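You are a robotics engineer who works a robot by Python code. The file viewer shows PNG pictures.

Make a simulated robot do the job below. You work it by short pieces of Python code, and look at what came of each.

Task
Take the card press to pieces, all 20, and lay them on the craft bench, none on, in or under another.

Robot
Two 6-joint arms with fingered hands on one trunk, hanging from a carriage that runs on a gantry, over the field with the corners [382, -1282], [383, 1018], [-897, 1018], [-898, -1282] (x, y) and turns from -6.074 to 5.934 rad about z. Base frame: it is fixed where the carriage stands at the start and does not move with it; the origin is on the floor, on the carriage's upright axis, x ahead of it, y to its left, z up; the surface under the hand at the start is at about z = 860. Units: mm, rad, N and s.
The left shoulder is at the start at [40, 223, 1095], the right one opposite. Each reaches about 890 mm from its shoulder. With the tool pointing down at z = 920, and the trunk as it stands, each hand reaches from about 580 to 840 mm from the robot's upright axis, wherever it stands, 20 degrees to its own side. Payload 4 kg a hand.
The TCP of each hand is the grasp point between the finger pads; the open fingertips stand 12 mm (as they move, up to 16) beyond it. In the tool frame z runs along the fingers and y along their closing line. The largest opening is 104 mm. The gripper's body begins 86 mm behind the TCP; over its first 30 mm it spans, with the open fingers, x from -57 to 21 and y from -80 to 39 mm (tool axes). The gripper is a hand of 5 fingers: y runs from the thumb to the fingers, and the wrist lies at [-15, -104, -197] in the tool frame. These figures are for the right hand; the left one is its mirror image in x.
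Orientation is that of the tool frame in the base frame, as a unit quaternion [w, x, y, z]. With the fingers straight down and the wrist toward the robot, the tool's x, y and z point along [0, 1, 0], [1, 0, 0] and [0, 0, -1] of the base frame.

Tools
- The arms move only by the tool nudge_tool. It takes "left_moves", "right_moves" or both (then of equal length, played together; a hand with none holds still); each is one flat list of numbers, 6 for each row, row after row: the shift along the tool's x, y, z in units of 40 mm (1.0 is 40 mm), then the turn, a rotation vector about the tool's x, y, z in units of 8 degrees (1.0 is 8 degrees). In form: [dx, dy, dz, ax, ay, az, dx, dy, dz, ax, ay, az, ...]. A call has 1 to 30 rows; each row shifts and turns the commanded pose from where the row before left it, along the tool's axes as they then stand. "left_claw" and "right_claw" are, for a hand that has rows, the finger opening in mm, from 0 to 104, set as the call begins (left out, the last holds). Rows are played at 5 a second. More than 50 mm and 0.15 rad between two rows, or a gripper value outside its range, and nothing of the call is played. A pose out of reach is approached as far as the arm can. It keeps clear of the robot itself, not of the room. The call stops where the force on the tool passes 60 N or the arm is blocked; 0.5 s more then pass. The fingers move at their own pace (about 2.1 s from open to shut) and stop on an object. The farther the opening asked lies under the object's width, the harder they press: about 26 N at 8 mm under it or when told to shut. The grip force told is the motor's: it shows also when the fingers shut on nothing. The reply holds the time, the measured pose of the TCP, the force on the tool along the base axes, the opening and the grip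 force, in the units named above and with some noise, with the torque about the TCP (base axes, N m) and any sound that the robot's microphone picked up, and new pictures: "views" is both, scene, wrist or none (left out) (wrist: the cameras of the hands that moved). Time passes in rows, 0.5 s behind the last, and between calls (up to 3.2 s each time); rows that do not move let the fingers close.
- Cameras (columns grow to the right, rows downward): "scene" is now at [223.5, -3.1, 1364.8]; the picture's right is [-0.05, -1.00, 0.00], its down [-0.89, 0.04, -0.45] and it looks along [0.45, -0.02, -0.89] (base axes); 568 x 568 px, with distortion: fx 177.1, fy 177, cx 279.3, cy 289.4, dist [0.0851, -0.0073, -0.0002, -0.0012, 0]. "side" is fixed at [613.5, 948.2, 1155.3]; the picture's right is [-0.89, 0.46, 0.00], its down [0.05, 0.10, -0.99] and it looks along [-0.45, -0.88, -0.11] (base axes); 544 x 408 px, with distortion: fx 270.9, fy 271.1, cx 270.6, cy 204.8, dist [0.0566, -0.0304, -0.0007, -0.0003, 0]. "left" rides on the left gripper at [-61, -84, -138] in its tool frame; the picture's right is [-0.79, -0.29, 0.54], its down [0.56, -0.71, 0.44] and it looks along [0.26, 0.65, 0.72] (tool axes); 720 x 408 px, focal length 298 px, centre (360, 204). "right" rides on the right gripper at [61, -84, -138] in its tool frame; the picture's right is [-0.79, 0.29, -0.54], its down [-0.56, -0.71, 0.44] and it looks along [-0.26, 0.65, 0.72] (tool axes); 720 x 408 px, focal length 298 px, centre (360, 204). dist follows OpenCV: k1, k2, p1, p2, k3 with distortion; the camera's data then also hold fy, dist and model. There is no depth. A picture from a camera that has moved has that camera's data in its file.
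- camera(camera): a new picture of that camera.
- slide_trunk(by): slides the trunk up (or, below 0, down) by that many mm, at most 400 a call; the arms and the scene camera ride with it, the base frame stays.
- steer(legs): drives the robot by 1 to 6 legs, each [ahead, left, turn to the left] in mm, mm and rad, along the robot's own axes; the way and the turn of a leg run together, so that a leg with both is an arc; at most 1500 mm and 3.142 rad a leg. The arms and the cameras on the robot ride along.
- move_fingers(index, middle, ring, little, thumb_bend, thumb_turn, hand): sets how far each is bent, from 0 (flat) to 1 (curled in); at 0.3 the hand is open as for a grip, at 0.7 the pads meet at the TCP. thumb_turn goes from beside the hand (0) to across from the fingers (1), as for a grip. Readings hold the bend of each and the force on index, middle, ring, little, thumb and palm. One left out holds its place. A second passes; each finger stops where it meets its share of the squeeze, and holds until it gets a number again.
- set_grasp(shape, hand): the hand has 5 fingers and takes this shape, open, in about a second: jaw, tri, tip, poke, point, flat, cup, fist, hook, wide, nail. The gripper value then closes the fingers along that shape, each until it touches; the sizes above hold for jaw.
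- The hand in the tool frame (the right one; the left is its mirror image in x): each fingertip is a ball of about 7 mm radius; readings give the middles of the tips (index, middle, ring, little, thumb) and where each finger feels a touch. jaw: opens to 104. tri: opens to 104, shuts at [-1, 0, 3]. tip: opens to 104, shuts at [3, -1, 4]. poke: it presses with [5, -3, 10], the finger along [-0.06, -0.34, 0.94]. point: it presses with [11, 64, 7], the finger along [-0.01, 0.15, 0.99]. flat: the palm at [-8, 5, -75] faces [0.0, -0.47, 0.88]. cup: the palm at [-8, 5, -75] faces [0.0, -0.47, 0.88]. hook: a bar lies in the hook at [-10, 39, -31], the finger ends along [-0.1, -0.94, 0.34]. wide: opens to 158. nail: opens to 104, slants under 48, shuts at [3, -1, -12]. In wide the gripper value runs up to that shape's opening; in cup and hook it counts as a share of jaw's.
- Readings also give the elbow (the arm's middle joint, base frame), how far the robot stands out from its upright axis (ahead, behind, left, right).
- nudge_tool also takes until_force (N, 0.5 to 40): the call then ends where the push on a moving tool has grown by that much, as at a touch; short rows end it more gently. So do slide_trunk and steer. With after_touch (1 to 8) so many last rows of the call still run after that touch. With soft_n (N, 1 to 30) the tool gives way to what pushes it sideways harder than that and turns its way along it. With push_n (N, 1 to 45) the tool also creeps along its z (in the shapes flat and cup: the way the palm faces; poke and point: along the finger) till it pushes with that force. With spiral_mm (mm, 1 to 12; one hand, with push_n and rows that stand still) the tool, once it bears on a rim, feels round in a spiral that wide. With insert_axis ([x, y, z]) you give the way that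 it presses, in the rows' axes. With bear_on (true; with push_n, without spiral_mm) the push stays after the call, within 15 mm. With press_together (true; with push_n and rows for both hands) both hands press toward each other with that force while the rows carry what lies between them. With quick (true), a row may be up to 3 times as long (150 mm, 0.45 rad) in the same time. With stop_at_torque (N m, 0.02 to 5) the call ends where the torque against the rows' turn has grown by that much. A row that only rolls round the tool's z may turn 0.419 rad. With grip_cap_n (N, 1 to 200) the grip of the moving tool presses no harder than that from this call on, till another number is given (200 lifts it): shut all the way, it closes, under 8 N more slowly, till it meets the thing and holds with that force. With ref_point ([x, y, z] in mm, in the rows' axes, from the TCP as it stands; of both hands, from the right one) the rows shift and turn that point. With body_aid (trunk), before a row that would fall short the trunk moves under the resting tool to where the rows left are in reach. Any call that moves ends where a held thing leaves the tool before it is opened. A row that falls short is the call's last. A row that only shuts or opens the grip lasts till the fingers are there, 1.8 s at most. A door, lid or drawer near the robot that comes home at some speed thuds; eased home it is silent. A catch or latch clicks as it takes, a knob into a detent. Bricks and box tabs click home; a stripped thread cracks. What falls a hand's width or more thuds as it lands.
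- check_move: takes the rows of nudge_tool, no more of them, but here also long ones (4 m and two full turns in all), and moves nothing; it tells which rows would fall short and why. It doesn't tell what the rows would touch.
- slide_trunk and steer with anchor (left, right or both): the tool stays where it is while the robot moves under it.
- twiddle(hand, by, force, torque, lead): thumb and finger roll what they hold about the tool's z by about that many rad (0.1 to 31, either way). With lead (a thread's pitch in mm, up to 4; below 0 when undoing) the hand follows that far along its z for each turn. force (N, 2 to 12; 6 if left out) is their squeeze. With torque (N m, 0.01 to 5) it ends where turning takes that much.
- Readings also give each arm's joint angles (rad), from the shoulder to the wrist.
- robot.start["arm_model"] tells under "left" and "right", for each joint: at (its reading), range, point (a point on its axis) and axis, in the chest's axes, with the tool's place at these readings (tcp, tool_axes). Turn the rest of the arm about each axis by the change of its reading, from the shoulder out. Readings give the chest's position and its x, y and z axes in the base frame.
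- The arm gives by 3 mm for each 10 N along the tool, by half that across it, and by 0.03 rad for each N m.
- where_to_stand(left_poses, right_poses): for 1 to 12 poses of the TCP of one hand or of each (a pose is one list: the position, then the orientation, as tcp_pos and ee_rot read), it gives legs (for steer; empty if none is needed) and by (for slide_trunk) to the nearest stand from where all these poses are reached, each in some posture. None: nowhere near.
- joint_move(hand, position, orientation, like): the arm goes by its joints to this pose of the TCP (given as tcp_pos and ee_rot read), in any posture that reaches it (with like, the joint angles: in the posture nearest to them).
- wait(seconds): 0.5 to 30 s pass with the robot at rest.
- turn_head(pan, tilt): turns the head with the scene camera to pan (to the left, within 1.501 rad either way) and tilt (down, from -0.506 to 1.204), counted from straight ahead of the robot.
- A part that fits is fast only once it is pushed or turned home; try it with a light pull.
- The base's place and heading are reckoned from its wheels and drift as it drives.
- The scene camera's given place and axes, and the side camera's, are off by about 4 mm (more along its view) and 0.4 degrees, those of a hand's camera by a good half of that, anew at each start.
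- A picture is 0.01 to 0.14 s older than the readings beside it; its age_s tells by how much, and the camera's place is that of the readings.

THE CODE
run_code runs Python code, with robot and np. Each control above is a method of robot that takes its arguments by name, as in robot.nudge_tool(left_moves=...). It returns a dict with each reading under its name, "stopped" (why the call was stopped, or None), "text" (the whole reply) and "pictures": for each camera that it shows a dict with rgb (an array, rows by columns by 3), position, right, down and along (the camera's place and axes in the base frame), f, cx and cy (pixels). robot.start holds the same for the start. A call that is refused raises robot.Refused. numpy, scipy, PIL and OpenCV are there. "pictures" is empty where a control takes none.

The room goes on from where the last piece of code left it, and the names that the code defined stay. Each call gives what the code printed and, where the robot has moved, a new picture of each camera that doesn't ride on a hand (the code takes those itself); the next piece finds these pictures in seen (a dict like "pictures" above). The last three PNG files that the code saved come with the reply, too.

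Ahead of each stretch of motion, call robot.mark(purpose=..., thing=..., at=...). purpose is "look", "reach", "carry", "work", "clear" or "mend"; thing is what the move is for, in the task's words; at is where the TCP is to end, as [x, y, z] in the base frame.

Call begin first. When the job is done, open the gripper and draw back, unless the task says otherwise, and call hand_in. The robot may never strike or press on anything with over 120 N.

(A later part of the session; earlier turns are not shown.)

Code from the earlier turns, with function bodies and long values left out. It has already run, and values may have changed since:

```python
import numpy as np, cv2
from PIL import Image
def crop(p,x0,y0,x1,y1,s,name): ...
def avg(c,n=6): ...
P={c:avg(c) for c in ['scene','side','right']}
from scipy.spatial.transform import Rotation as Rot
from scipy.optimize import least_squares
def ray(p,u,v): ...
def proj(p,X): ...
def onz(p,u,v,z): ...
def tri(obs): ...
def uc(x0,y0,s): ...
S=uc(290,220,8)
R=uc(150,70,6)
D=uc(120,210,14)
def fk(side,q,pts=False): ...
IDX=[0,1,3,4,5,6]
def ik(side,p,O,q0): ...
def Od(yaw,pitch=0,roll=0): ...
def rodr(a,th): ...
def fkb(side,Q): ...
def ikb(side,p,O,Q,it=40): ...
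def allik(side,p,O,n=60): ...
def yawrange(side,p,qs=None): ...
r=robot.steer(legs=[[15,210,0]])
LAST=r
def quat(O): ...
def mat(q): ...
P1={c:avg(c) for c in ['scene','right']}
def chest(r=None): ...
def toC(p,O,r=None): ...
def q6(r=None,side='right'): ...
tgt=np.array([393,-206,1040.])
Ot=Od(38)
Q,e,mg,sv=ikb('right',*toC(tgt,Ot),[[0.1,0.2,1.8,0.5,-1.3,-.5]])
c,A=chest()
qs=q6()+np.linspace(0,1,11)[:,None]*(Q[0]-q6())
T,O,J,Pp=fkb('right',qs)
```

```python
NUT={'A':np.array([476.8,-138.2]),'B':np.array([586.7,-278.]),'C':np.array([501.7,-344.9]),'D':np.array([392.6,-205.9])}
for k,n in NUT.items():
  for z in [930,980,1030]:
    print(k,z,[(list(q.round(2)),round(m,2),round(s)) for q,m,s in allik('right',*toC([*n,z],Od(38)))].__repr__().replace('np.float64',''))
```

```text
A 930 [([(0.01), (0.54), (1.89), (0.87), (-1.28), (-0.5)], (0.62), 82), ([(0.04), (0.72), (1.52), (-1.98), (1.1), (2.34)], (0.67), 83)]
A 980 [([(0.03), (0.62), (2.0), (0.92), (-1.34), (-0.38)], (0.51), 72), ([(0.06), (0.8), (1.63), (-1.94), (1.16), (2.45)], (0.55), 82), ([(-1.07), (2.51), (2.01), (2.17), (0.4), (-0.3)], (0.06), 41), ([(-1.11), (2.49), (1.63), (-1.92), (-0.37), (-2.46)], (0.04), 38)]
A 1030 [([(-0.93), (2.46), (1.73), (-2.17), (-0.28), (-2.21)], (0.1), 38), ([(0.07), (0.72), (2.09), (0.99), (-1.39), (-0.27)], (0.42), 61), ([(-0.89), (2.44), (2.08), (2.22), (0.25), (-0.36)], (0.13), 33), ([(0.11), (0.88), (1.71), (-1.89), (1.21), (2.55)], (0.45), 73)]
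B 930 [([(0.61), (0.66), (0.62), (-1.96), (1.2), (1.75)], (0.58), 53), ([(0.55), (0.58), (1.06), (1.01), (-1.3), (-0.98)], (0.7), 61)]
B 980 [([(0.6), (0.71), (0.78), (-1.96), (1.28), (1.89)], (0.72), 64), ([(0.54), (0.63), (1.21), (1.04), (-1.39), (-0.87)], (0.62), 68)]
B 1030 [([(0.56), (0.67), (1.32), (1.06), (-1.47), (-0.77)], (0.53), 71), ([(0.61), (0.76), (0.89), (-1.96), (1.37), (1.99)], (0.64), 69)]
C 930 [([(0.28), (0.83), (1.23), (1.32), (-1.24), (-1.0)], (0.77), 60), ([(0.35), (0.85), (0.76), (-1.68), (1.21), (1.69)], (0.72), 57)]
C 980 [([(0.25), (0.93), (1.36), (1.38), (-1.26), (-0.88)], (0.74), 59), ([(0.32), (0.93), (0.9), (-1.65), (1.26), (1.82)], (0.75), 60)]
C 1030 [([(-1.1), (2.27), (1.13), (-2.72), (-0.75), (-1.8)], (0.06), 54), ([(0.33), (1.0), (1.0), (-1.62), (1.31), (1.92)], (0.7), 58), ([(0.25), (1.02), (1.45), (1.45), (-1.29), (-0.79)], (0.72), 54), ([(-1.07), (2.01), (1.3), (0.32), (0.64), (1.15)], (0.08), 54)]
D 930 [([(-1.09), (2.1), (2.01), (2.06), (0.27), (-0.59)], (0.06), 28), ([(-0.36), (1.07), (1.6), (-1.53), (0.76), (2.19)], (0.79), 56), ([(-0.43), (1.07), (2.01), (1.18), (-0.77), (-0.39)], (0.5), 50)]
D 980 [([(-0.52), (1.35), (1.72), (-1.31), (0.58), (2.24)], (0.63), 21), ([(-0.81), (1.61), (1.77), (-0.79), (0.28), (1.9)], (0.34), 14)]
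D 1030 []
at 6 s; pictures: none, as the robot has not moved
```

```python
def wmap(cx,cy,cz,z,yaw,xs=(340,400,460,520,590,660),ys=(100,0,-100,-200,-280,-350,-450,-550)):
    print('stand',cx,cy,cz,'z',z,'yaw',yaw,'y',ys)
    G=np.array([[x-cx,y-cy,z-cz] for x in xs for y in ys],float)
    best=np.full(len(G),-1.);bs=np.zeros(len(G))
    for q0 in ([0.1,0.4,1.7,0.7,-1.3,-.5],[-.3,1.0,1.9,1.2,-.8,-.4],[.5,.6,1.1,1.,-1.3,-.9]):
        Q,e,mg,sv=ikb('right',G,Od(yaw),np.tile(q0,(len(G),1)),50)
        ok=(e<.5)&(Q[:,4]<0)&(Q[:,1]<1.6)&(np.abs(Q[:,3])<2.2)
        up=ok&(mg>best);best[up]=mg[up];bs[up]=sv[up]
    for i,x in enumerate(xs):
        print(x,' '.join('%4.2f/%3d'%(best[i*len(ys)+j],bs[i*len(ys)+j]) if best[i*len(ys)+j]>=0 else '   --   ' for j in range(len(ys))))
for z in [865,930,990]: wmap(15,209,1430,z,38)
for z in [865,930,990]: wmap(15,209,1430,z,0)
```

```text
stand 15 209 1430 z 865 yaw 38 y (100, 0, -100, -200, -280, -350, -450, -550)
340 0.03/ 91 0.42/ 86 0.55/ 77 0.70/ 60 0.74/ 51 0.85/ 55 0.53/ 14    --   
400 0.08/ 95 0.42/ 91 0.69/ 84 0.84/ 71 0.99/ 64 1.02/ 56    --       --   
460 0.12/ 98 0.42/ 96 0.71/ 89 0.95/ 78 0.97/ 66 0.87/ 43    --       --   
520 0.17/ 99 0.41/ 98 0.66/ 91 0.86/ 76 0.91/ 52    --       --       --   
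590 0.21/ 95 0.41/ 92 0.61/ 78 0.78/ 47    --       --       --       --   
660 0.24/ 47 0.41/ 44    --       --       --       --       --       --   
stand 15 209 1430 z 930 yaw 38 y (100, 0, -100, -200, -280, -350, -450, -550)
340    --    0.30/ 72 0.35/ 67 0.50/ 52 0.50/ 32 0.61/ 38 0.93/ 39    --   
400    --    0.42/ 80 0.49/ 77 0.63/ 69 0.83/ 60 0.97/ 57 0.75/ 29    --   
460 0.07/ 93 0.42/ 90 0.65/ 87 0.81/ 81 0.95/ 72 0.89/ 58    --       --   
520 0.12/101 0.41/ 99 0.70/ 96 0.81/ 87 0.83/ 70 0.78/ 43    --       --   
590 0.18/105 0.41/104 0.64/ 96 0.79/ 73 0.76/ 40    --       --       --   
660 0.22/ 86 0.41/ 81 0.59/ 62    --       --       --       --       --   
stand 15 209 1430 z 990 yaw 38 y (100, 0, -100, -200, -280, -350, -450, -550)
340    --    0.13/ 55 0.19/ 47    --       --       --       --       --   
400    --    0.28/ 66 0.33/ 62 0.48/ 48 0.68/ 32 0.79/ 36 0.83/ 38    --   
460 0.00/ 83 0.42/ 78 0.50/ 76 0.65/ 72 0.85/ 64 0.90/ 57 0.65/ 25    --   
520 0.08/ 94 0.42/ 92 0.60/ 90 0.73/ 88 0.77/ 73 0.72/ 56    --       --   
590 0.15/106 0.41/105 0.61/104 0.67/ 85 0.69/ 60 0.44/  9    --       --   
660 0.20/102 0.41/ 98 0.61/ 82 0.74/ 51    --       --       --       --   
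stand 15 209 1430 z 865 yaw 0 y (100, 0, -100, -200, -280, -350, -450, -550)
340    --    0.16/ 87 0.54/ 90 0.63/ 79 0.61/ 56 0.63/ 39 0.82/ 33    --   
400    --    0.19/ 88 0.54/ 91 0.74/ 82 0.84/ 65 0.88/ 50 1.02/ 41    --   
460    --    0.22/ 88 0.52/ 92 0.80/ 84 0.98/ 70 1.09/ 58 0.72/ 32    --   
520 0.01/ 73 0.24/ 87 0.50/ 91 0.74/ 84 0.89/ 71 0.99/ 57    --       --   
590 0.08/ 69 0.27/ 81 0.48/ 86 0.68/ 78 0.81/ 59    --       --       --   
660 0.14/ 53 0.29/ 67 0.47/ 72 0.55/ 38    --       --       --       --   
stand 15 209 1430 z 930 yaw 0 y (100, 0, -100, -200, -280, -350, -450, -550)
340    --    0.08/ 82 0.33/ 78 0.44/ 66 0.40/ 36 0.33/ 19 0.50/ 18 0.74/ 27
400    --    0.13/ 87 0.45/ 85 0.54/ 81 0.68/ 66 0.72/ 48 0.90/ 42    --   
460    --    0.18/ 92 0.54/ 93 0.69/ 88 0.82/ 77 0.99/ 63 1.08/ 50    --   
520    --    0.21/ 96 0.52/ 98 0.80/ 93 0.99/ 83 1.09/ 70 0.74/ 36    --   
590 0.03/ 86 0.25/ 96 0.50/ 99 0.72/ 94 0.87/ 80 0.90/ 57    --       --   
660 0.10/ 78 0.28/ 89 0.48/ 93 0.66/ 77 0.66/ 43    --       --       --   
stand 15 209 1430 z 990 yaw 0 y (100, 0, -100, -200, -280, -350, -450, -550)
340    --       --    0.15/ 56 0.29/ 11    --       --       --    0.75/ 29
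400    --    0.07/ 76 0.28/ 68 0.38/ 54 0.50/ 23    --    0.60/ 26 0.83/ 30
460    --    0.13/ 85 0.45/ 80 0.52/ 74 0.66/ 68 0.83/ 58 1.12/ 51    --   
520    --    0.18/ 94 0.54/ 93 0.71/ 89 0.85/ 87 1.03/ 75 1.02/ 52    --   
590    --    0.23/101 0.51/103 0.77/101 0.90/ 91 0.96/ 72    --       --   
660 0.06/ 92 0.27/101 0.49/105 0.69/ 94 0.82/ 69 0.53/ 26    --       --
at 6 s; pictures: none, as the robot has not moved
```

```python
robot.mark(purpose='reach',thing='wing nut',at=[477,-138,1020])
LAST=robot.slide_trunk(by=45)
tgt=np.array([477,-138,1020.]);Ot=Od(38)
Q,e,mg,sv=ikb('right',*toC(tgt,Ot),[[0.03,0.6,2.0,0.9,-1.3,-.4]])
print(Q,e,mg,sv)
c,A=chest()
qs=q6()+np.linspace(0,1,11)[:,None]*(Q[0]-q6())
T,O,J,Pp=fkb('right',qs)
for t,o,pp in zip(T,O,Pp): print((A@t+c).round(),o[:,2].round(2),(A@pp[4]+c).round(),(A@pp[2]+c).round())
like=np.zeros(7);like[IDX]=Q[0]
if e[0]<.5:
    try:
        r=robot.joint_move(hand='right',position=tgt.tolist(),orientation=quat(Ot),like=like.tolist());LAST=r
        print(r['stopped'])
        r=robot.set_grasp(shape='tip',hand='right');LAST=r
        print(r['text'])
    except robot.Refused as ex: print('refused',ex)
P2=avg('right',4)
Image.fromarray(cv2.resize(P2['rgb'],None,fx=2,fy=2,interpolation=cv2.INTER_CUBIC)).save('a.png')
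```

```text
[[ 0.03  0.61  1.99  0.91 -1.34 -0.4 ]] [0.] [0.52] [72.78]
[ 312. -129. 1432.] [ 0. -0. -1.] [ 208. -144. 1629.] [  50. -358. 1468.]
[ 322.  -34. 1457.] [-0.05  0.5  -0.87] [ 229. -155. 1621.] [  78. -359. 1442.]
[ 323.   25. 1524.] [-0.17  0.87 -0.45] [ 254. -170. 1609.] [ 102. -357. 1411.]
[ 341.   28. 1607.] [-0.22  0.97  0.13] [ 281. -187. 1590.] [ 120. -351. 1378.]
[ 391.  -25. 1669.] [-0.09  0.73  0.67] [ 311. -205. 1563.] [ 134. -341. 1342.]
[ 468. -113. 1673.] [0.22 0.28 0.93] [ 341. -222. 1525.] [ 141. -327. 1305.]
[ 551. -201. 1601.] [ 0.58 -0.2   0.79] [ 368. -235. 1477.] [ 142. -310. 1269.]
[ 609. -257. 1463.] [ 0.81 -0.51  0.3 ] [ 390. -242. 1420.] [ 137. -290. 1233.]
[ 618. -261. 1292.] [ 0.78 -0.54 -0.32] [ 404. -242. 1355.] [ 127. -267. 1199.]
[ 570. -215. 1132.] [ 0.48 -0.32 -0.82] [ 409. -233. 1287.] [ 111. -241. 1169.]
[ 477. -138. 1020.] [-0. -0. -1.] [ 404. -214. 1217.] [  91. -212. 1143.]
None
time_s: 13.6
left_tcp_pos: [634.5, 256.7, 1618.1]
left_ee_rot: [0.0, 0.707, 0.707, 0.0]
left_ft_force: [-0.2, 0.5, -0.2]
left_wrist_torque: [0.03, 0.02, 0.0]
left_width: 103.5
left_finger_force: 0.1
left_shape: jaw
left_bend: [0.3, 0.3, 0.3, 0.3, 0.3, 0.98]
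left_finger forces: [0.1, 0.1, 0.0, 0.0, 0.0, 0.0]
left_fingertips: [[-10.6, 58.8, 3.4], [9.9, 58.9, 3.7], [31.5, 58.6, 0.2], [54.8, 55.7, -17.7], [-0.9, -58.8, 2.0]]
left_joint angles: [1.911, -0.37, 0.0, 0.691, -0.117, -1.972, 0.309]
left_elbow: [350.2, 304.0, 1560.2]
right_tcp_pos: [477.9, -137.1, 1021.3]
right_ee_rot: [0.003, 0.439, 0.899, 0.0]
right_ft_force: [0.1, -0.2, -0.4]
right_wrist_torque: [-0.01, -0.01, 0.0]
right_width: 98.8
right_finger_force: 0.0
right_shape: tip
right_bend: [0.32, 0.92, 0.92, 0.92, 0.3, 0.98]
right_finger forces: [0.0, 0.0, 0.0, 0.1, 0.0, 0.0]
right_fingertips: [[10.8, 56.6, 2.4], [-9.3, -3.1, -45.8], [-26.2, -6.9, -51.0], [-42.2, -10.8, -55.7], [-0.7, -59.3, 1.2]]
right_joint angles: [0.024, 0.609, 0.0, 1.993, 0.908, -1.337, -0.396]
right_elbow: [90.4, -211.0, 1143.0]
trunk travel left (down, up): [-757.0, 43.0]
robot x, y, heading: [10.6, 207.0, -0.007]
stands out: [696.0, 94.0, 295.0, 494.0]
chest position: [14.3, 208.2, 1424.7]
chest axes: [[1.0, -0.003, 0.0], [0.003, 1.0, 0.0], [0.0, 0.0, 1.0]]
head pan, tilt: [-0.049, 1.1]
at 14 s; pictures: scene, side, a.png
```

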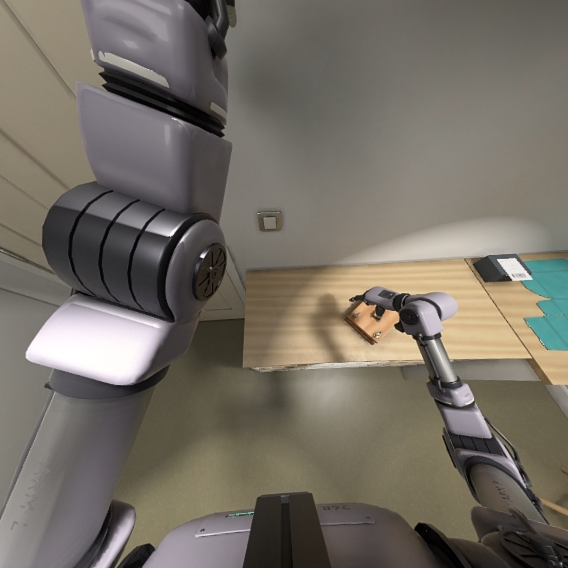

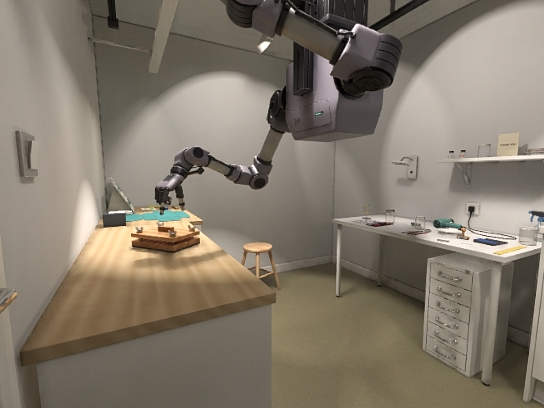

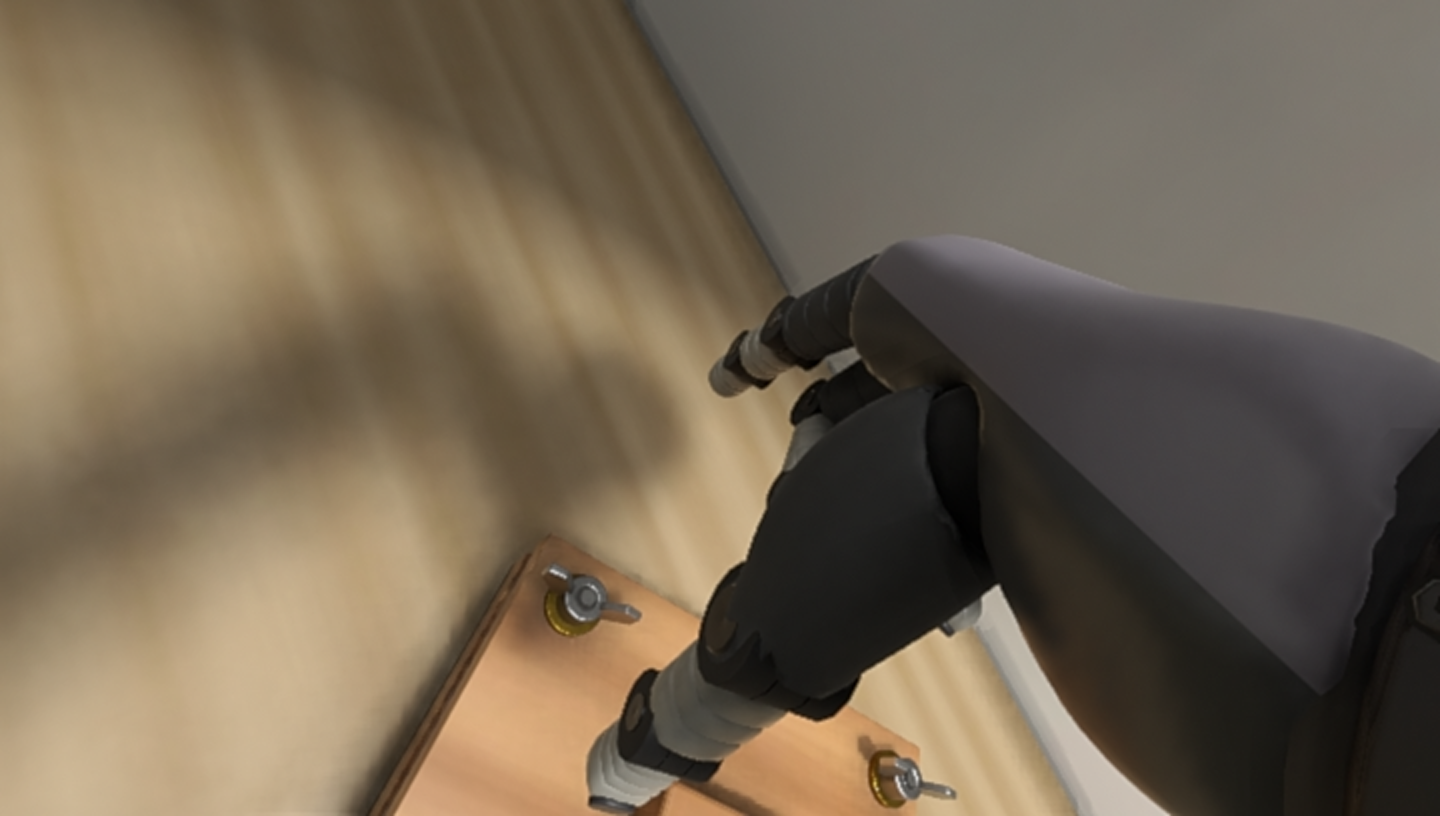

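```python
def tcp(r=None):
    r=r or LAST; return np.array(r['right_tcp_pos'],float),mat(r['right_ee_rot'])
def tips(r=None):
    r=r or LAST; p,O=tcp(r); return np.array(r['right_fingertips'])@O.T+p
def view(p,x0,y0,x1,y1,s,name,marks=(),circ=(),gain=1):
    im=cv2.resize(p['rgb'][y0:y1,x0:x1],None,fx=s,fy=s,interpolation=cv2.INTER_CUBIC)
    im=np.clip(im*float(gain),0,255).astype(np.uint8)
    def tp(uv): return ((uv-[x0,y0]+.5)*s-.5)
    for X in marks:
        u,v=tp(proj(p,X))[0]; cv2.drawMarker(im,(int(round(u)),int(round(v))),(255,0,0),cv2.MARKER_CROSS,12,1)
    for X,rad in circ:
        a=np.linspace(0,2*np.pi,60); uv=tp(proj(p,np.array(X)+rad*np.c_[np.cos(a),np.sin(a),0*a]))
        cv2.polylines(im,[uv.round().astype(np.int32)],True,(0,255,0),1)
    if name: Image.fromarray(im).save(name)
    return im
def snap(n=5):
    global LAST
    rs=[robot.camera(camera='right') for i in range(n)]
    ps=[r['pictures']['right'] for r in rs]
    p=dict(ps[-1]); p['rgb']=np.mean([q['rgb'].astype(float) for q in ps],0).round().astype(np.uint8)
    for k in ['position','right','down','along']: p[k]=np.mean([q[k] for q in ps],0)
    return p,rs
P2,rs=snap(8)
print(rs[0].keys())
print([r['pictures']['right']['position'] for r in rs])
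view(P2,255,255,335,330,12,'a.png',gain=1.3)
view(P2,420,360,490,408,12,'b.png',gain=1.3)
view(P2,280,150,420,408,4,'c.png',marks=tips()[[0,4]],gain=1.5)
print(proj(P2,tips()[[0,4]]))
```

```text
dict_keys(['stopped', 'text', 'taken', 'pictures'])
[array([ 373.2, -140.8, 1157.4]), array([ 373.2, -140.8, 1157.4]), array([ 373.2, -140.8, 1157.4]), array([ 373.2, -140.8, 1157.4]), array([ 373.2, -140.8, 1157.4]), array([ 373.2, -140.8, 1157.4]), array([ 373.2, -140.8, 1157.4]), array([ 373.2, -140.8, 1157.4])]
[[367.48 187.86]
 [317.72 378.26]]
at 14 s; pictures: a.png, b.png, c.png
```

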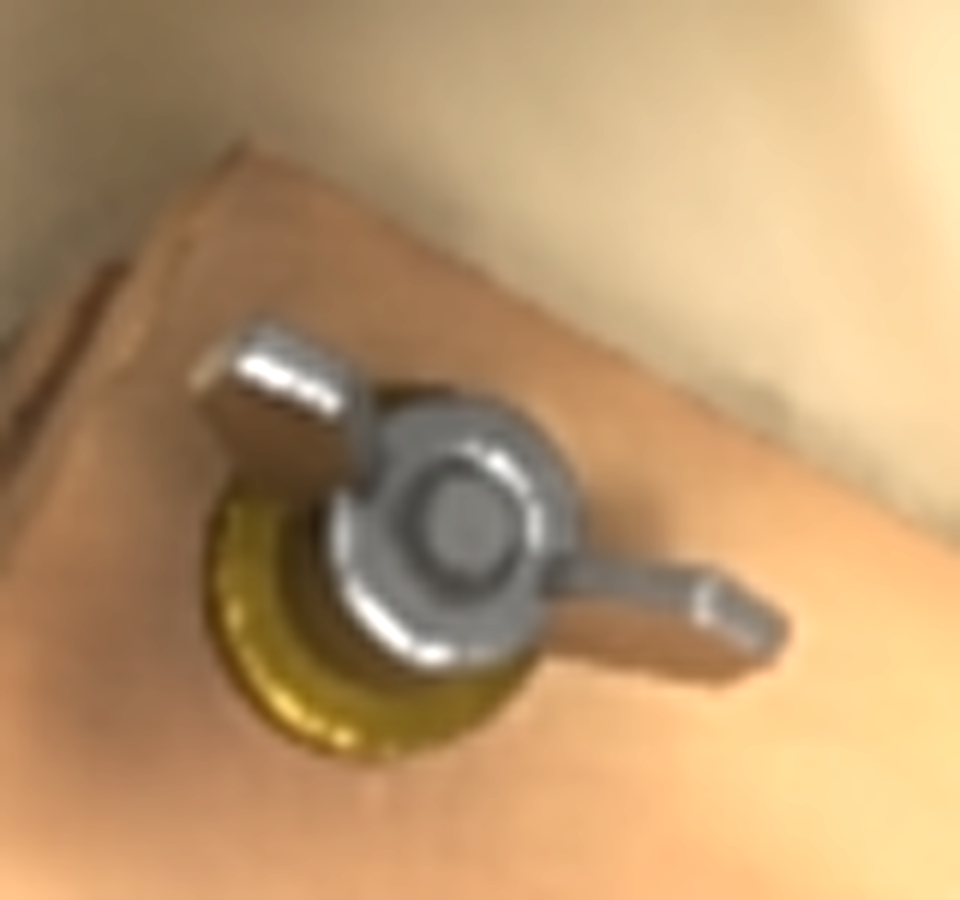

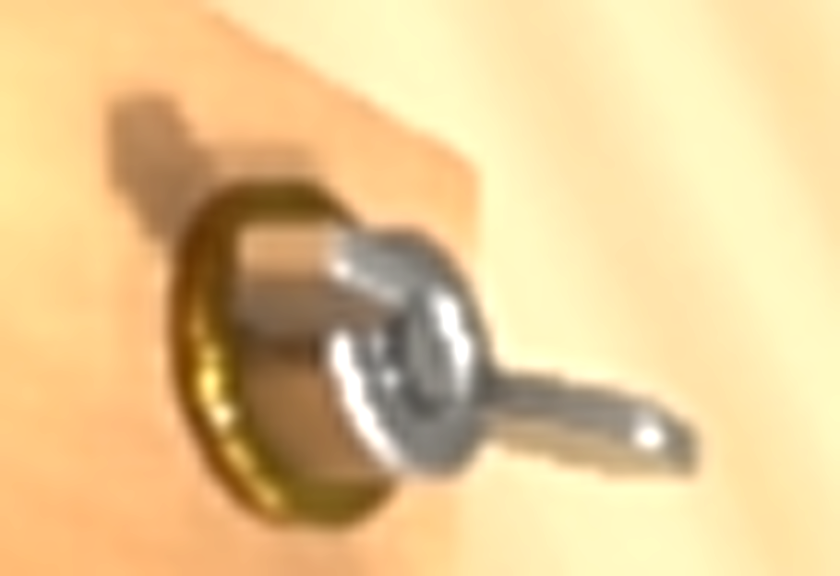

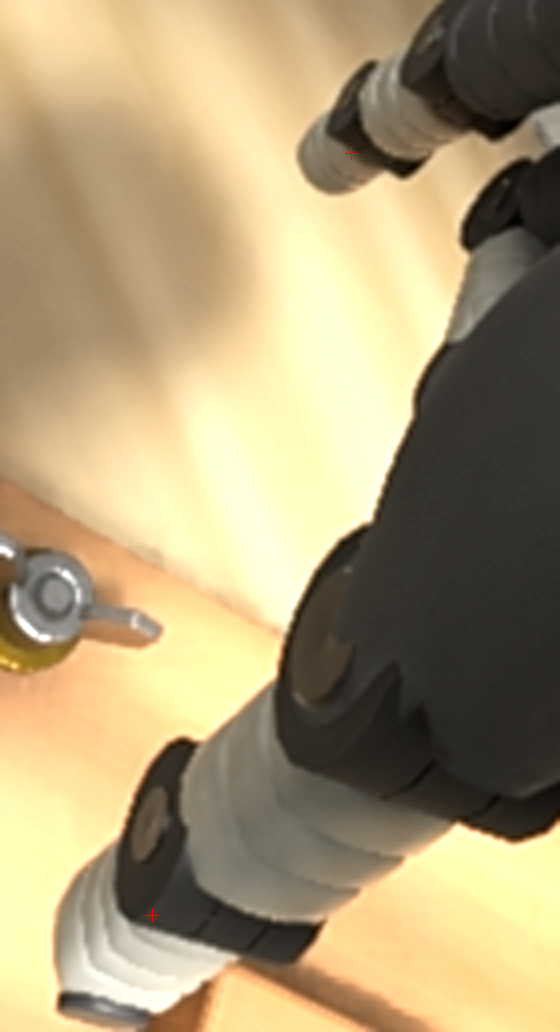

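```python
from scipy.spatial.transform import Slerp
CMD=[tgt.copy(),Od(38)]
def resync():
    CMD[0],CMD[1]=tcp()
def yawof(O): return np.degrees(np.arctan2(O[1,1],O[0,1]))
def rows_of(poses,start=None):
    p,O=start or CMD; out=[]
    for p2,O2 in poses:
        out+=list(O.T@(np.array(p2,float)-p)/40)+list(np.degrees(Rot.from_matrix(O.T@O2).as_rotvec())/8)
        p,O=np.array(p2,float),O2
    return [float(v) for v in out]
def seg(p2,O2=None,step=30,ang=7.5,start=None,n=None):
    p,O=start or CMD; p2=np.array(p2,float); O2=O if O2 is None else O2
    rv=Rot.from_matrix(O2@O.T).as_rotvec()
    n=n or max(1,int(np.ceil(max(np.linalg.norm(p2-p)/step,np.degrees(np.linalg.norm(rv))/ang)-1e-6)))
    return [(p+(p2-p)*k/n,Rot.from_rotvec(rv*k/n).as_matrix()@O) for k in range(1,n+1)]
def path(*wps,start=None):
    out=[];st=start or tuple(CMD)
    for w in wps:
        w=tuple(w); s=seg(w[0],w[1] if len(w)>1 else None,*(w[2:]),start=st); out+=s; st=s[-1]
    return out
def brief(r):
    p,O=tcp(r)
    print('t',r['time_s'],'stop:',r['stopped'],'| tcp',p.round(1),'yaw %.1f'%yawof(O),'d',(p-CMD[0]).round(1),'| F',r['right_ft_force'],'T',r['right_wrist_torque'],'| w',r['right_width'],'g',r['right_finger_force'],'ff',r['right_finger forces'])
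    std=('time_s','left_','right_tcp','right_ee','right_ft','right_wrist_t','right_width','right_finger_force','right_shape','right_bend','right_finger forces','right_fingertips','right_joint','right_elbow','trunk travel','robot x','stands out','chest ','head pan')
    for l in r['text'].split('\n'):
        if not l.startswith(std): print('   >',l)
def sim(poses,verbose=False):
    q=q6()[None];worst=(9,999,0)
    for p,O in poses:
        q,e,mg,sv=ikb('right',*toC(p,O),q,12)
        worst=(min(worst[0],mg[0]),min(worst[1],sv[0]),max(worst[2],e[0]))
        if verbose: print(p.round(),round(yawof(O)),q[0],mg,sv,e)
    return worst
def play(poses,claw=None,check=True,quiet=False,**kw):
    global LAST
    if check:
        w=sim(poses)
        if w[2]>2 or w[0]<.02: raise Exception('out of reach %s'%(w,))
    for i in range(0,len(poses),30):
        ch=poses[i:i+30]
        a=dict(right_moves=rows_of(ch),**kw)
        if claw is not None: a['right_claw']=float(claw)
        r=robot.nudge_tool(**a);LAST=r
        CMD[0],CMD[1]=np.array(ch[-1][0],float),ch[-1][1]
        if not quiet or r['stopped']: brief(r)
        if r['stopped'] or 'push_n' in kw or 'soft_n' in kw: resync()
        if r['stopped']: break
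    return r
def hold(n=1): return [(CMD[0].copy(),CMD[1].copy())]*n
U=uc(255,255,12);V=uc(420,360,12)
print('A',tri([(P2,*U(465,527)),(P['right'],*R(237,155)),(P['side'],*D(738,320))]),onz(P2,*U(465,527),933))
print('B',tri([(P2,*V(425,355)),(P['right'],*R(1022,313)),(P['side'],*D(275,270))]),onz(P2,*V(425,355),933))
print('wings',onz(P2,*U(250,350),943),onz(P2,*U(770,630),943))
PIN=np.array([3.3,-.5,3.5])
def at(X,O,off=PIN): return np.array(X,float)-O@off
robot.mark(purpose='reach',thing='wing nut',at=[477,-138,932])
r=play(path((at([477,-138,962],Od(38)),Od(38),20))+[],claw=40)
print(r['right_fingertips'])
P3,_=snap()
view(P3,240,170,400,330,6,'a.png',marks=tips()[[0,4]],gain=1.4);
```

```text
A (array([ 477.34, -135.86,  932.52]), array([2.08, 1.71, 2.44])) [ 475.2 -137.   933. ]
B (array([ 586.43, -275.63,  931.67]), array([1.65, 1.69, 1.51])) [ 584.25 -276.19  933.  ]
wings [ 462.56 -122.01  943.  ] [ 486.57 -151.4   943.  ]
t 15.4 stop: None | tcp [ 479.9 -139.9  966.3] yaw 37.9 d [0.5 0.4 0.8] | F [-0.9, 0.9, -0.4] T [0.0, 0.0, -0.01] | w 41.2 g 0.1 ff [0.0, 0.0, 0.0, 0.0, 0.0, 0.0]
   > right joints allow a turn about the tool's z of: [2.793, -1.222]
[[7.6, 26.6, 4.0], [-10.2, -3.8, -46.7], [-25.8, -8.8, -54.7], [-41.9, -10.0, -61.3], [0.4, -28.8, 3.2]]
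at 15 s; pictures: scene, side, a.png
```

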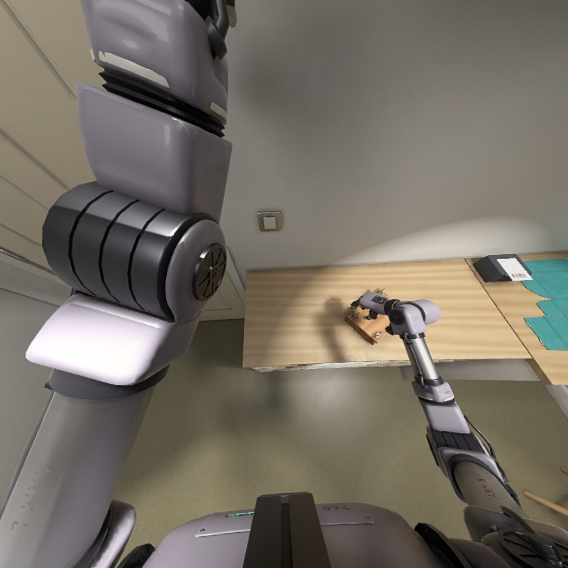

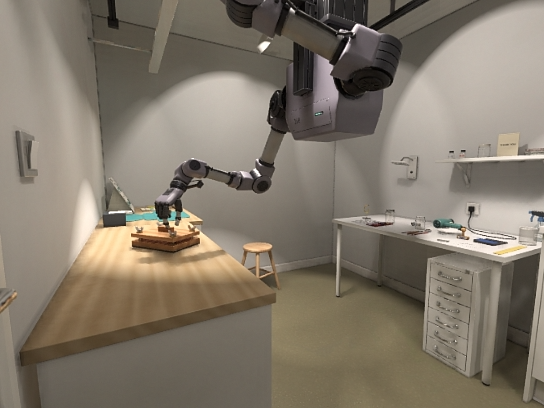

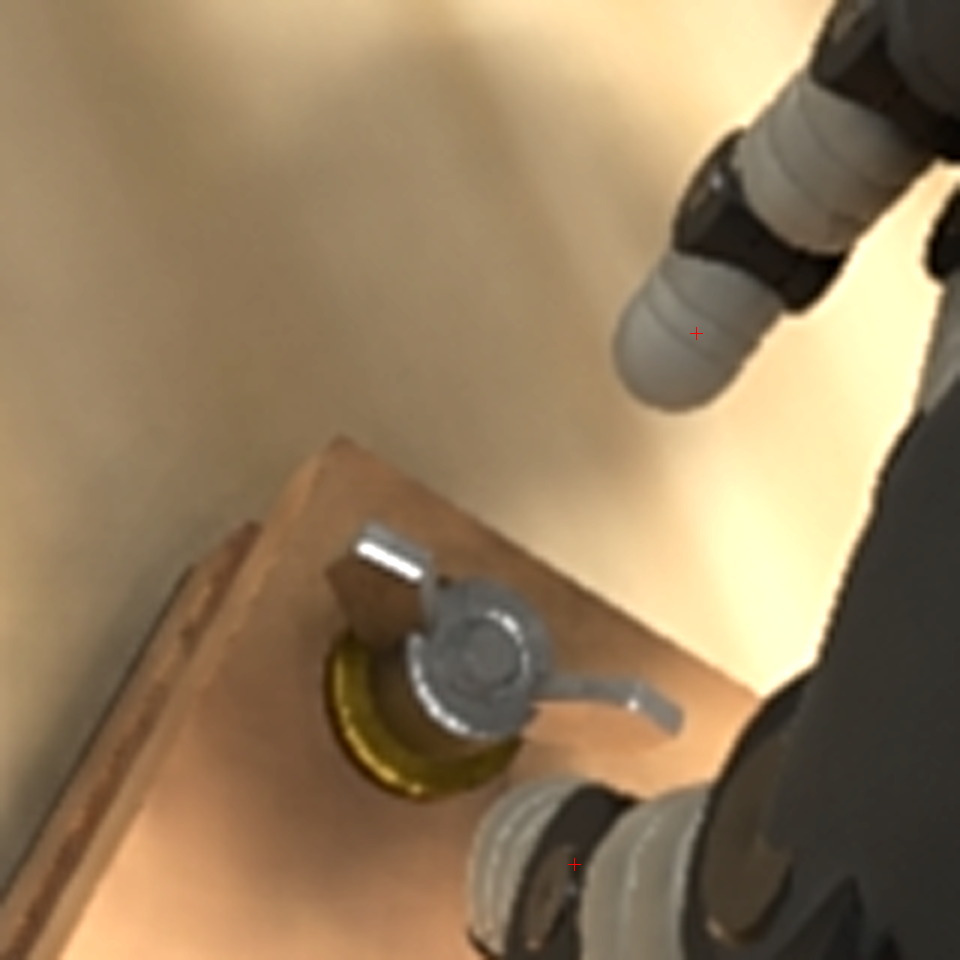

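```python
W=uc(240,170,6)
def corr(p,x):
    # x: shift (cam axes, mm), rotvec (cam axes, rad)
    B=np.array([p['right'],p['down'],p['along']]).T
    B2=B@Rot.from_rotvec(x[3:6]).as_matrix()
    q=dict(p);q['position']=p['position']+B@x[:3];q['right'],q['down'],q['along']=B2.T
    return q
Pst=P['right']
OBS=[ # (cam key, point, uv)
('P0','A',R(237,155)),('P0','B',R(1022,313)),('P0','C',R(1122,678)),('P0','D',R(274,632)),('P0','cA',R(98,103)),('P0','cC',R(1183,790)),('P0','cD',R(126,780)),
('P2','A',U(465,527)),('P2','B',V(425,355)),('P2','cA',U(245,143)),('P2','cB',V(478,170)),
('P3','A',W(487,658)),('P3','cA',W(342,434)),
('side','A',D(738,320)),('side','B',D(275,270)),('side','C',D(565,200)),('side','D',D(1005,252)),('side','cA',D(745,398)),('side','cB',D(155,328)),('side','cD',D(1115,298)),
('sc','A',S(275,460)),('sc','B',S(602,188)),('sc','C',S(862,365)),('sc','D',S(532,670)),('sc','cA',S(180,468)),('sc','cB',S(575,152)),('sc','cC',S(930,390)),('sc','cD',S(528,778))]
CAM={'P0':Pst,'P2':P2,'P3':P3,'side':P['side'],'sc':P['scene']}
r2tip=np.array([10.8,56.6,2.4]); 
def toolcam():
    Rr=np.array([-0.79,0.29,-0.54]);
    p,O=tcp();q=dict(P3)
    return q
TIPO=[('P3',tips()[0],W(675,350),1.2),('P3',tips()[4],W(545,860),3),('P2',np.array([477.9,-137.1,1021.3])+mat([0.003,0.439,0.899,0])@r2tip,(362.9,189.1),1.5)]
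def model(x):
    cx,cy,th,L,Wd,zn,zp,L2,W2=x[:9]
    a=np.array([np.cos(th),np.sin(th),0]);b=np.array([-np.sin(th),np.cos(th),0]);c=np.array([cx,cy,0])
    M={}
    for k,(i,j) in dict(A=(-1,1),B=(1,1),C=(1,-1),D=(-1,-1)).items():
        M[k]=c+a*i*L/2+b*j*Wd/2+[0,0,zn];M['c'+k]=c+a*i*L2/2+b*j*W2/2+[0,0,zp]
    return M
def res(x):
    M=model(x);h=x[9:15];sd=x[15:21];sc=x[21:27];dr=x[27:30]
    cams={'P0':corr(Pst,h),'P2':corr(P2,h),'P3':corr(P3,h),'side':corr(P['side'],sd),'sc':corr(P['scene'],sc)}
    o=[]
    for c,k,uv in OBS:
        X=M[k]
        if c in('P0','sc','side'):
            X=X+[dr[0]-dr[2]*X[1],dr[1]+dr[2]*X[0],0]
        o+=list((proj(cams[c],X)[0]+0-np.array(uv))/.6)
    for c,X,uv,s in TIPO: o+=list((proj(cams[c],X)[0]-np.array(uv))/s)
    o+=list(h/[1.8,1.8,2.5,.003,.003,.003])+list(sd/[3,3,5,.005,.005,.005])+list(sc/[3,3,5,.005,.005,.005])+list(dr/[2,2,.003])
    return np.array(o)
x0=np.r_[489,-241,np.radians(-51.8),178,108,933,917,225,152,np.zeros(21)]
s=least_squares(res,x0,x_scale=np.r_[1,1,.01,np.ones(6),[1,1,1,.003,.003,.003]*3,1,1,.003])
np.set_printoptions(precision=3)
print(s.x[:9],np.degrees(s.x[2]),'\n',s.x[9:15],'\n',s.x[15:],s.cost)
print(np.sqrt(np.diag(np.linalg.inv(s.jac.T@s.jac)))[:15])
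np.set_printoptions(precision=1)
M=model(s.x);print(M);HC=s.x[9:15];print(s.fun[:62])
P3c=corr(P3,HC)
view(P3c,280,240,370,320,10,'a.png',marks=[M['A']],circ=[(M['A'],8),(M['A']-[0,0,12],12),(M['A']-[0,0,15],12)],gain=1.4);
```

```text
[ 488.339 -239.875   -0.904  176.203  107.555  936.205  920.681  219.466  151.152] -51.815772942825895 
 [ 2.007 -1.071 -0.516  0.     0.002 -0.001] 
 [ 0.626 -0.826  0.175  0.002  0.002 -0.    -1.522 -0.165  4.527 -0.001 -0.004  0.002 -0.172  0.488 -0.   ] 7.723248298935582
[1.722 0.849 0.003 1.177 0.833 2.259 2.331 1.462 1.053 0.676 0.692 1.837 0.002 0.002 0.002]
{'A': array([ 476.1, -137.4,  936.2]), 'cA': array([ 479.9, -106.9,  920.7]), 'B': array([ 585.1, -275.9,  936.2]), 'cB': array([ 615.6, -279.4,  920.7]), 'C': array([ 500.5, -342.4,  936.2]), 'cC': array([ 496.8, -372.8,  920.7]), 'D': array([ 391.6, -203.9,  936.2]), 'cD': array([ 361.1, -200.3,  920.7])}
[ 0.   0.7  0.3 -0.7 -0.3 -0.1  0.1 -0.3 -0.5  0.   0.6  0.2  0.  -0.  -0.5  0.5 -0.3  0.   0.1  0.   0.3  0.   0.  -0.8  0.3  0.3  0.2 -0.1 -0.3
 -0.3  0.1  0.8  0.4 -0.3 -0.3  0.2  0.   0.1  0.1 -0.6  0.5 -1.5 -0.1 -0.1  0.  -0.2 -0.1  0.1  0.2  0.5 -0.3  0.5 -0.2  0.7 -0.4  0.1 -0.2 -0.9
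  0.1  0.8  0.7  0.3]
at 15 s; pictures: a.png
```

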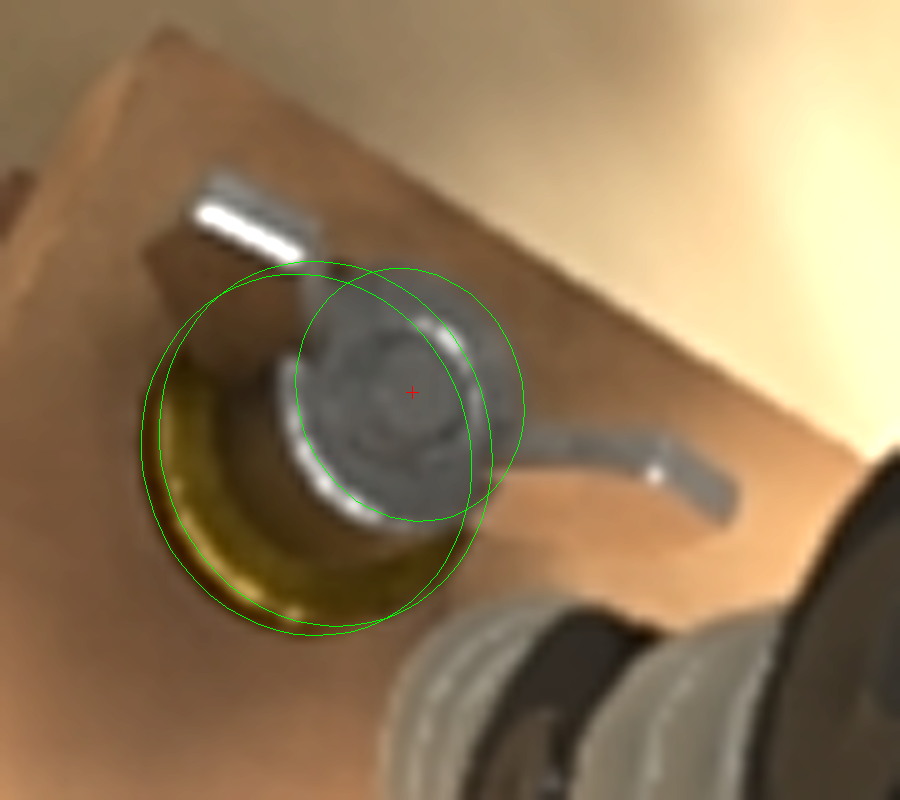

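```python
NUT={k:M[k][:2].copy() for k in 'ABCD'}
_snap=snap
def snap(n=4):
    p,_=_snap(n); return corr(p,HC)
O=Od(38)
ps=path((at([*NUT['A'],945],O),O,10),(at([*NUT['A'],934],O),O,4),(at([*NUT['A'],922],O),O,1))
r=play(ps,until_force=2)
print(tips()[[0,4]])
P4=snap()
view(P4,260,170,400,310,7,'a.png',marks=list(tips()[[0,4]])+[M['A']],circ=[(M['A'],8),(M['A']-[0,0,12],12)],gain=1.4);
```

```text
t 19.3 stop: stopped in row 16 (right hand): the force on the tool changed by as much as was asked; the commanded pose now lies on the row's line, as far along as the tool got | tcp [ 479.  -139.7  930.7] yaw 37.9 d [ 0.4 -0.   5.2] | F [-0.3, -0.2, 0.0] T [0.01, 0.02, -0.05] | w 41.4 g 0.1 ff [0.0, 0.0, 0.0, 0.0, 0.9, 0.0]
   > right_touch: [-, -, -, -, [4.3, -32.2, 12.5]]
   > right joints allow a turn about the tool's z of: [2.967, -1.222]
   > stopped in row 16 (right hand): the force on the tool changed by as much as was asked; the commanded pose now lies on the row's line, as far along as the tool got
[[ 494.9 -117.3  926.4]
 [ 456.  -157.1  927.5]]
at 19 s; pictures: scene, side, a.png
```

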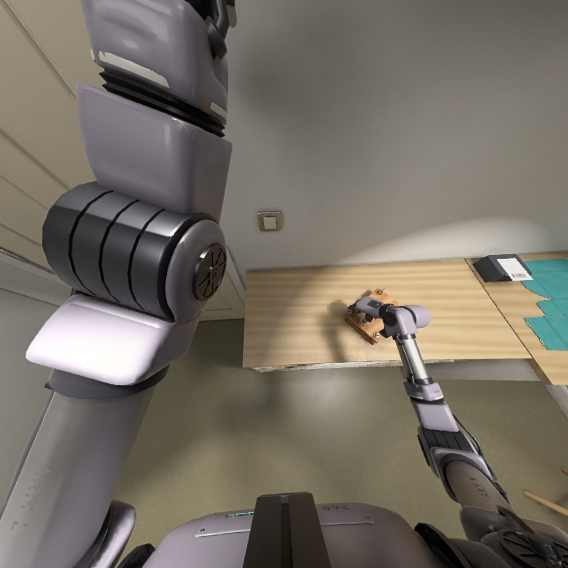

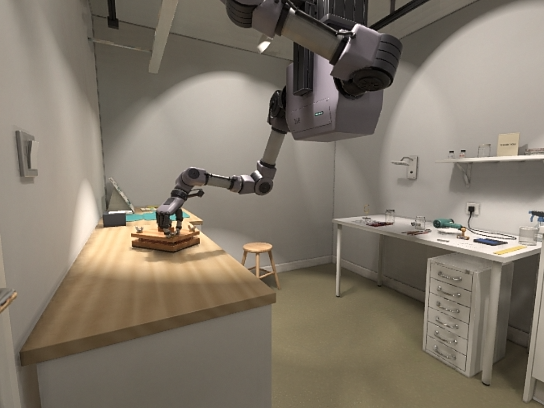

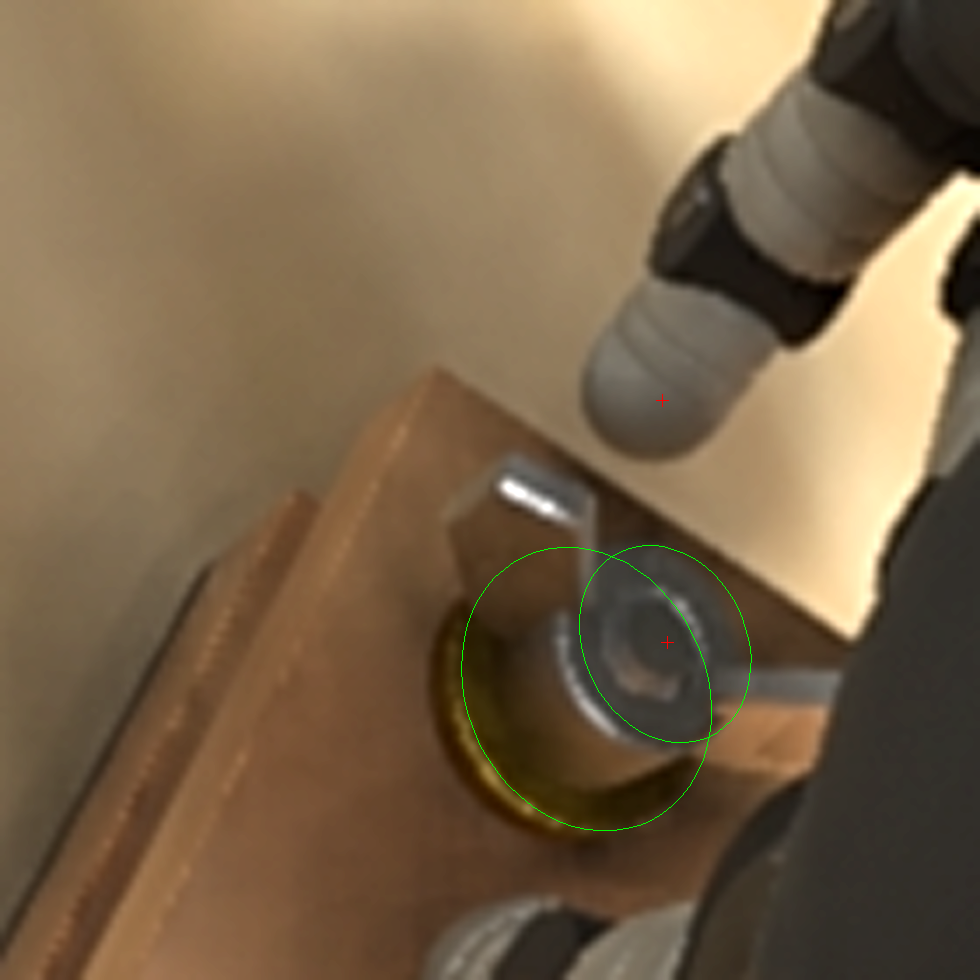

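```python
r=play(path((at([*NUT['A'],930],O),O,3))+hold(3),claw=0,grip_cap_n=15)
print(r['right_fingertips'],tips()[[0,4]],tips()[[0,4]].mean(0))
P5=snap()
view(P5,260,170,400,310,7,'a.png',marks=list(tips()[[0,4]])+[M['A']],gain=1.4);
```

```text
t 20.6 stop: None | tcp [ 478.5 -141.1  930.7] yaw 37.9 d [-0.5 -1.4  0. ] | F [0.6, 0.8, -0.5] T [-0.01, 0.02, 0.0] | w 16.7 g 0.0 ff [0.9, 0.1, 0.0, 0.0, 0.3, 0.0]
   > right_mean force: [0.14, -0.08, -0.01]
   > right_touch: [[5.6, 11.4, 8.3], -, -, -, [2.3, -9.3, 8.1]]
   > right joints allow a turn about the tool's z of: [2.967, -1.222]
[[6.4, 14.0, 4.1], [-10.2, -3.8, -46.7], [-25.9, -7.0, -54.0], [-41.9, -10.0, -61.3], [0.5, -14.7, 2.4]] [[ 485.6 -127.5  926.6]
 [ 466.6 -149.7  928.3]] [ 476.1 -138.6  927.4]
at 21 s; pictures: scene, side, a.png
```

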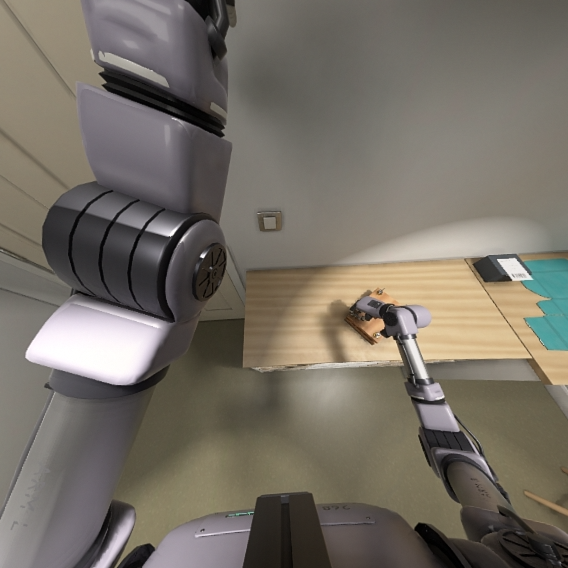

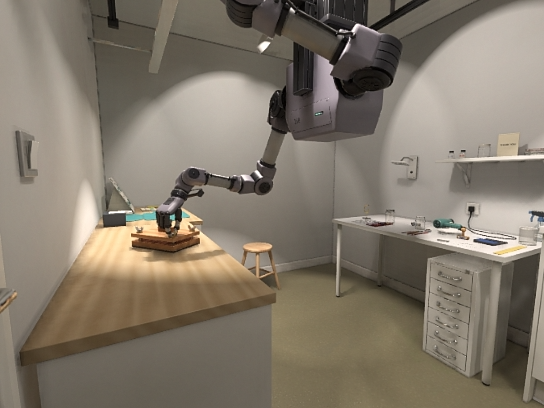

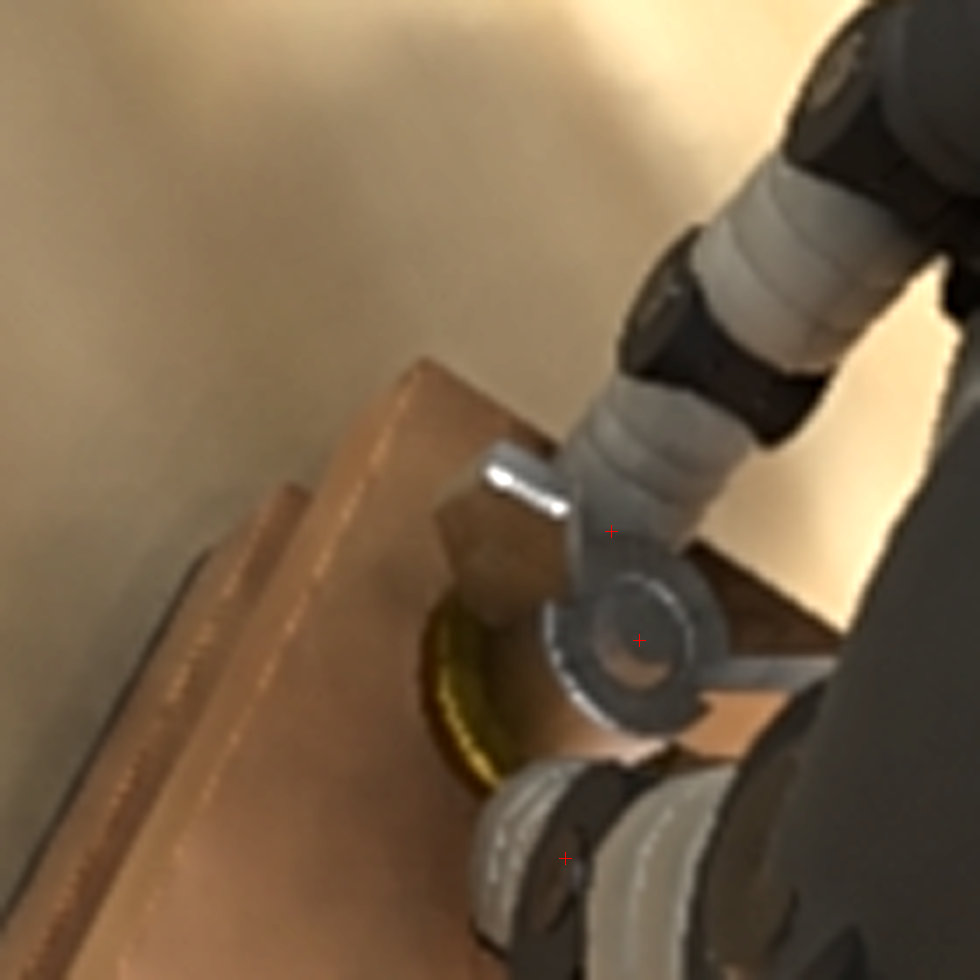

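```python
def still(ps,n): return ps+[ps[-1]]*n
def turn_about(cxy,deg,n,dz=0,start=None):
    p,O=start or CMD;c=np.array([*cxy,0.]);out=[]
    for k in range(1,n+1):
        Rz=Rot.from_euler('z',deg*k/n,degrees=True).as_matrix()
        out.append((c+Rz@(p-c)+[0,0,dz*k/n],Rz@O))
    return out
robot.mark(purpose='work',thing='wing nut',at=[476,-138,931])
cen=np.array([476.2,-137.8])
ps=turn_about(cen,62,12)
print(sim(ps))
r=play(ps,stop_at_torque=0.3)
print(r['right_fingertips'],tips()[[0,4]].mean(0))
P6=snap()
view(P6,200,150,440,400,4,'a.png',marks=list(tips()[[0,4]])+[M['A'],M['cA']],gain=1.4);
```

```text
(np.float64(0.14137975603437636), np.float64(79.65749523667554), np.float64(3.697935611480078e-13))
t 23.4 stop: None | tcp [ 479.9 -136.9  931.3] yaw 99.8 d [ 0.7 -0.7  0.6] | F [0.0, -2.1, 4.7] T [0.04, 0.01, -0.05] | w 11.0 g 14.7 ff [18.7, 0.0, 0.0, 0.0, 14.9, 0.1]
   > right_touch: [[5.0, 8.2, 5.4], -, -, -, [-0.1, -8.0, 3.2]]
   > right joints allow a turn about the tool's z of: [4.014, -0.175]
[[6.2, 9.8, 3.8], [-10.4, -3.3, -57.6], [-27.0, -4.0, -64.9], [-42.8, -7.8, -70.4], [-0.9, -12.9, 2.6]] [ 477.5 -138.9  928.1]
at 23 s; pictures: scene, side, a.png
```

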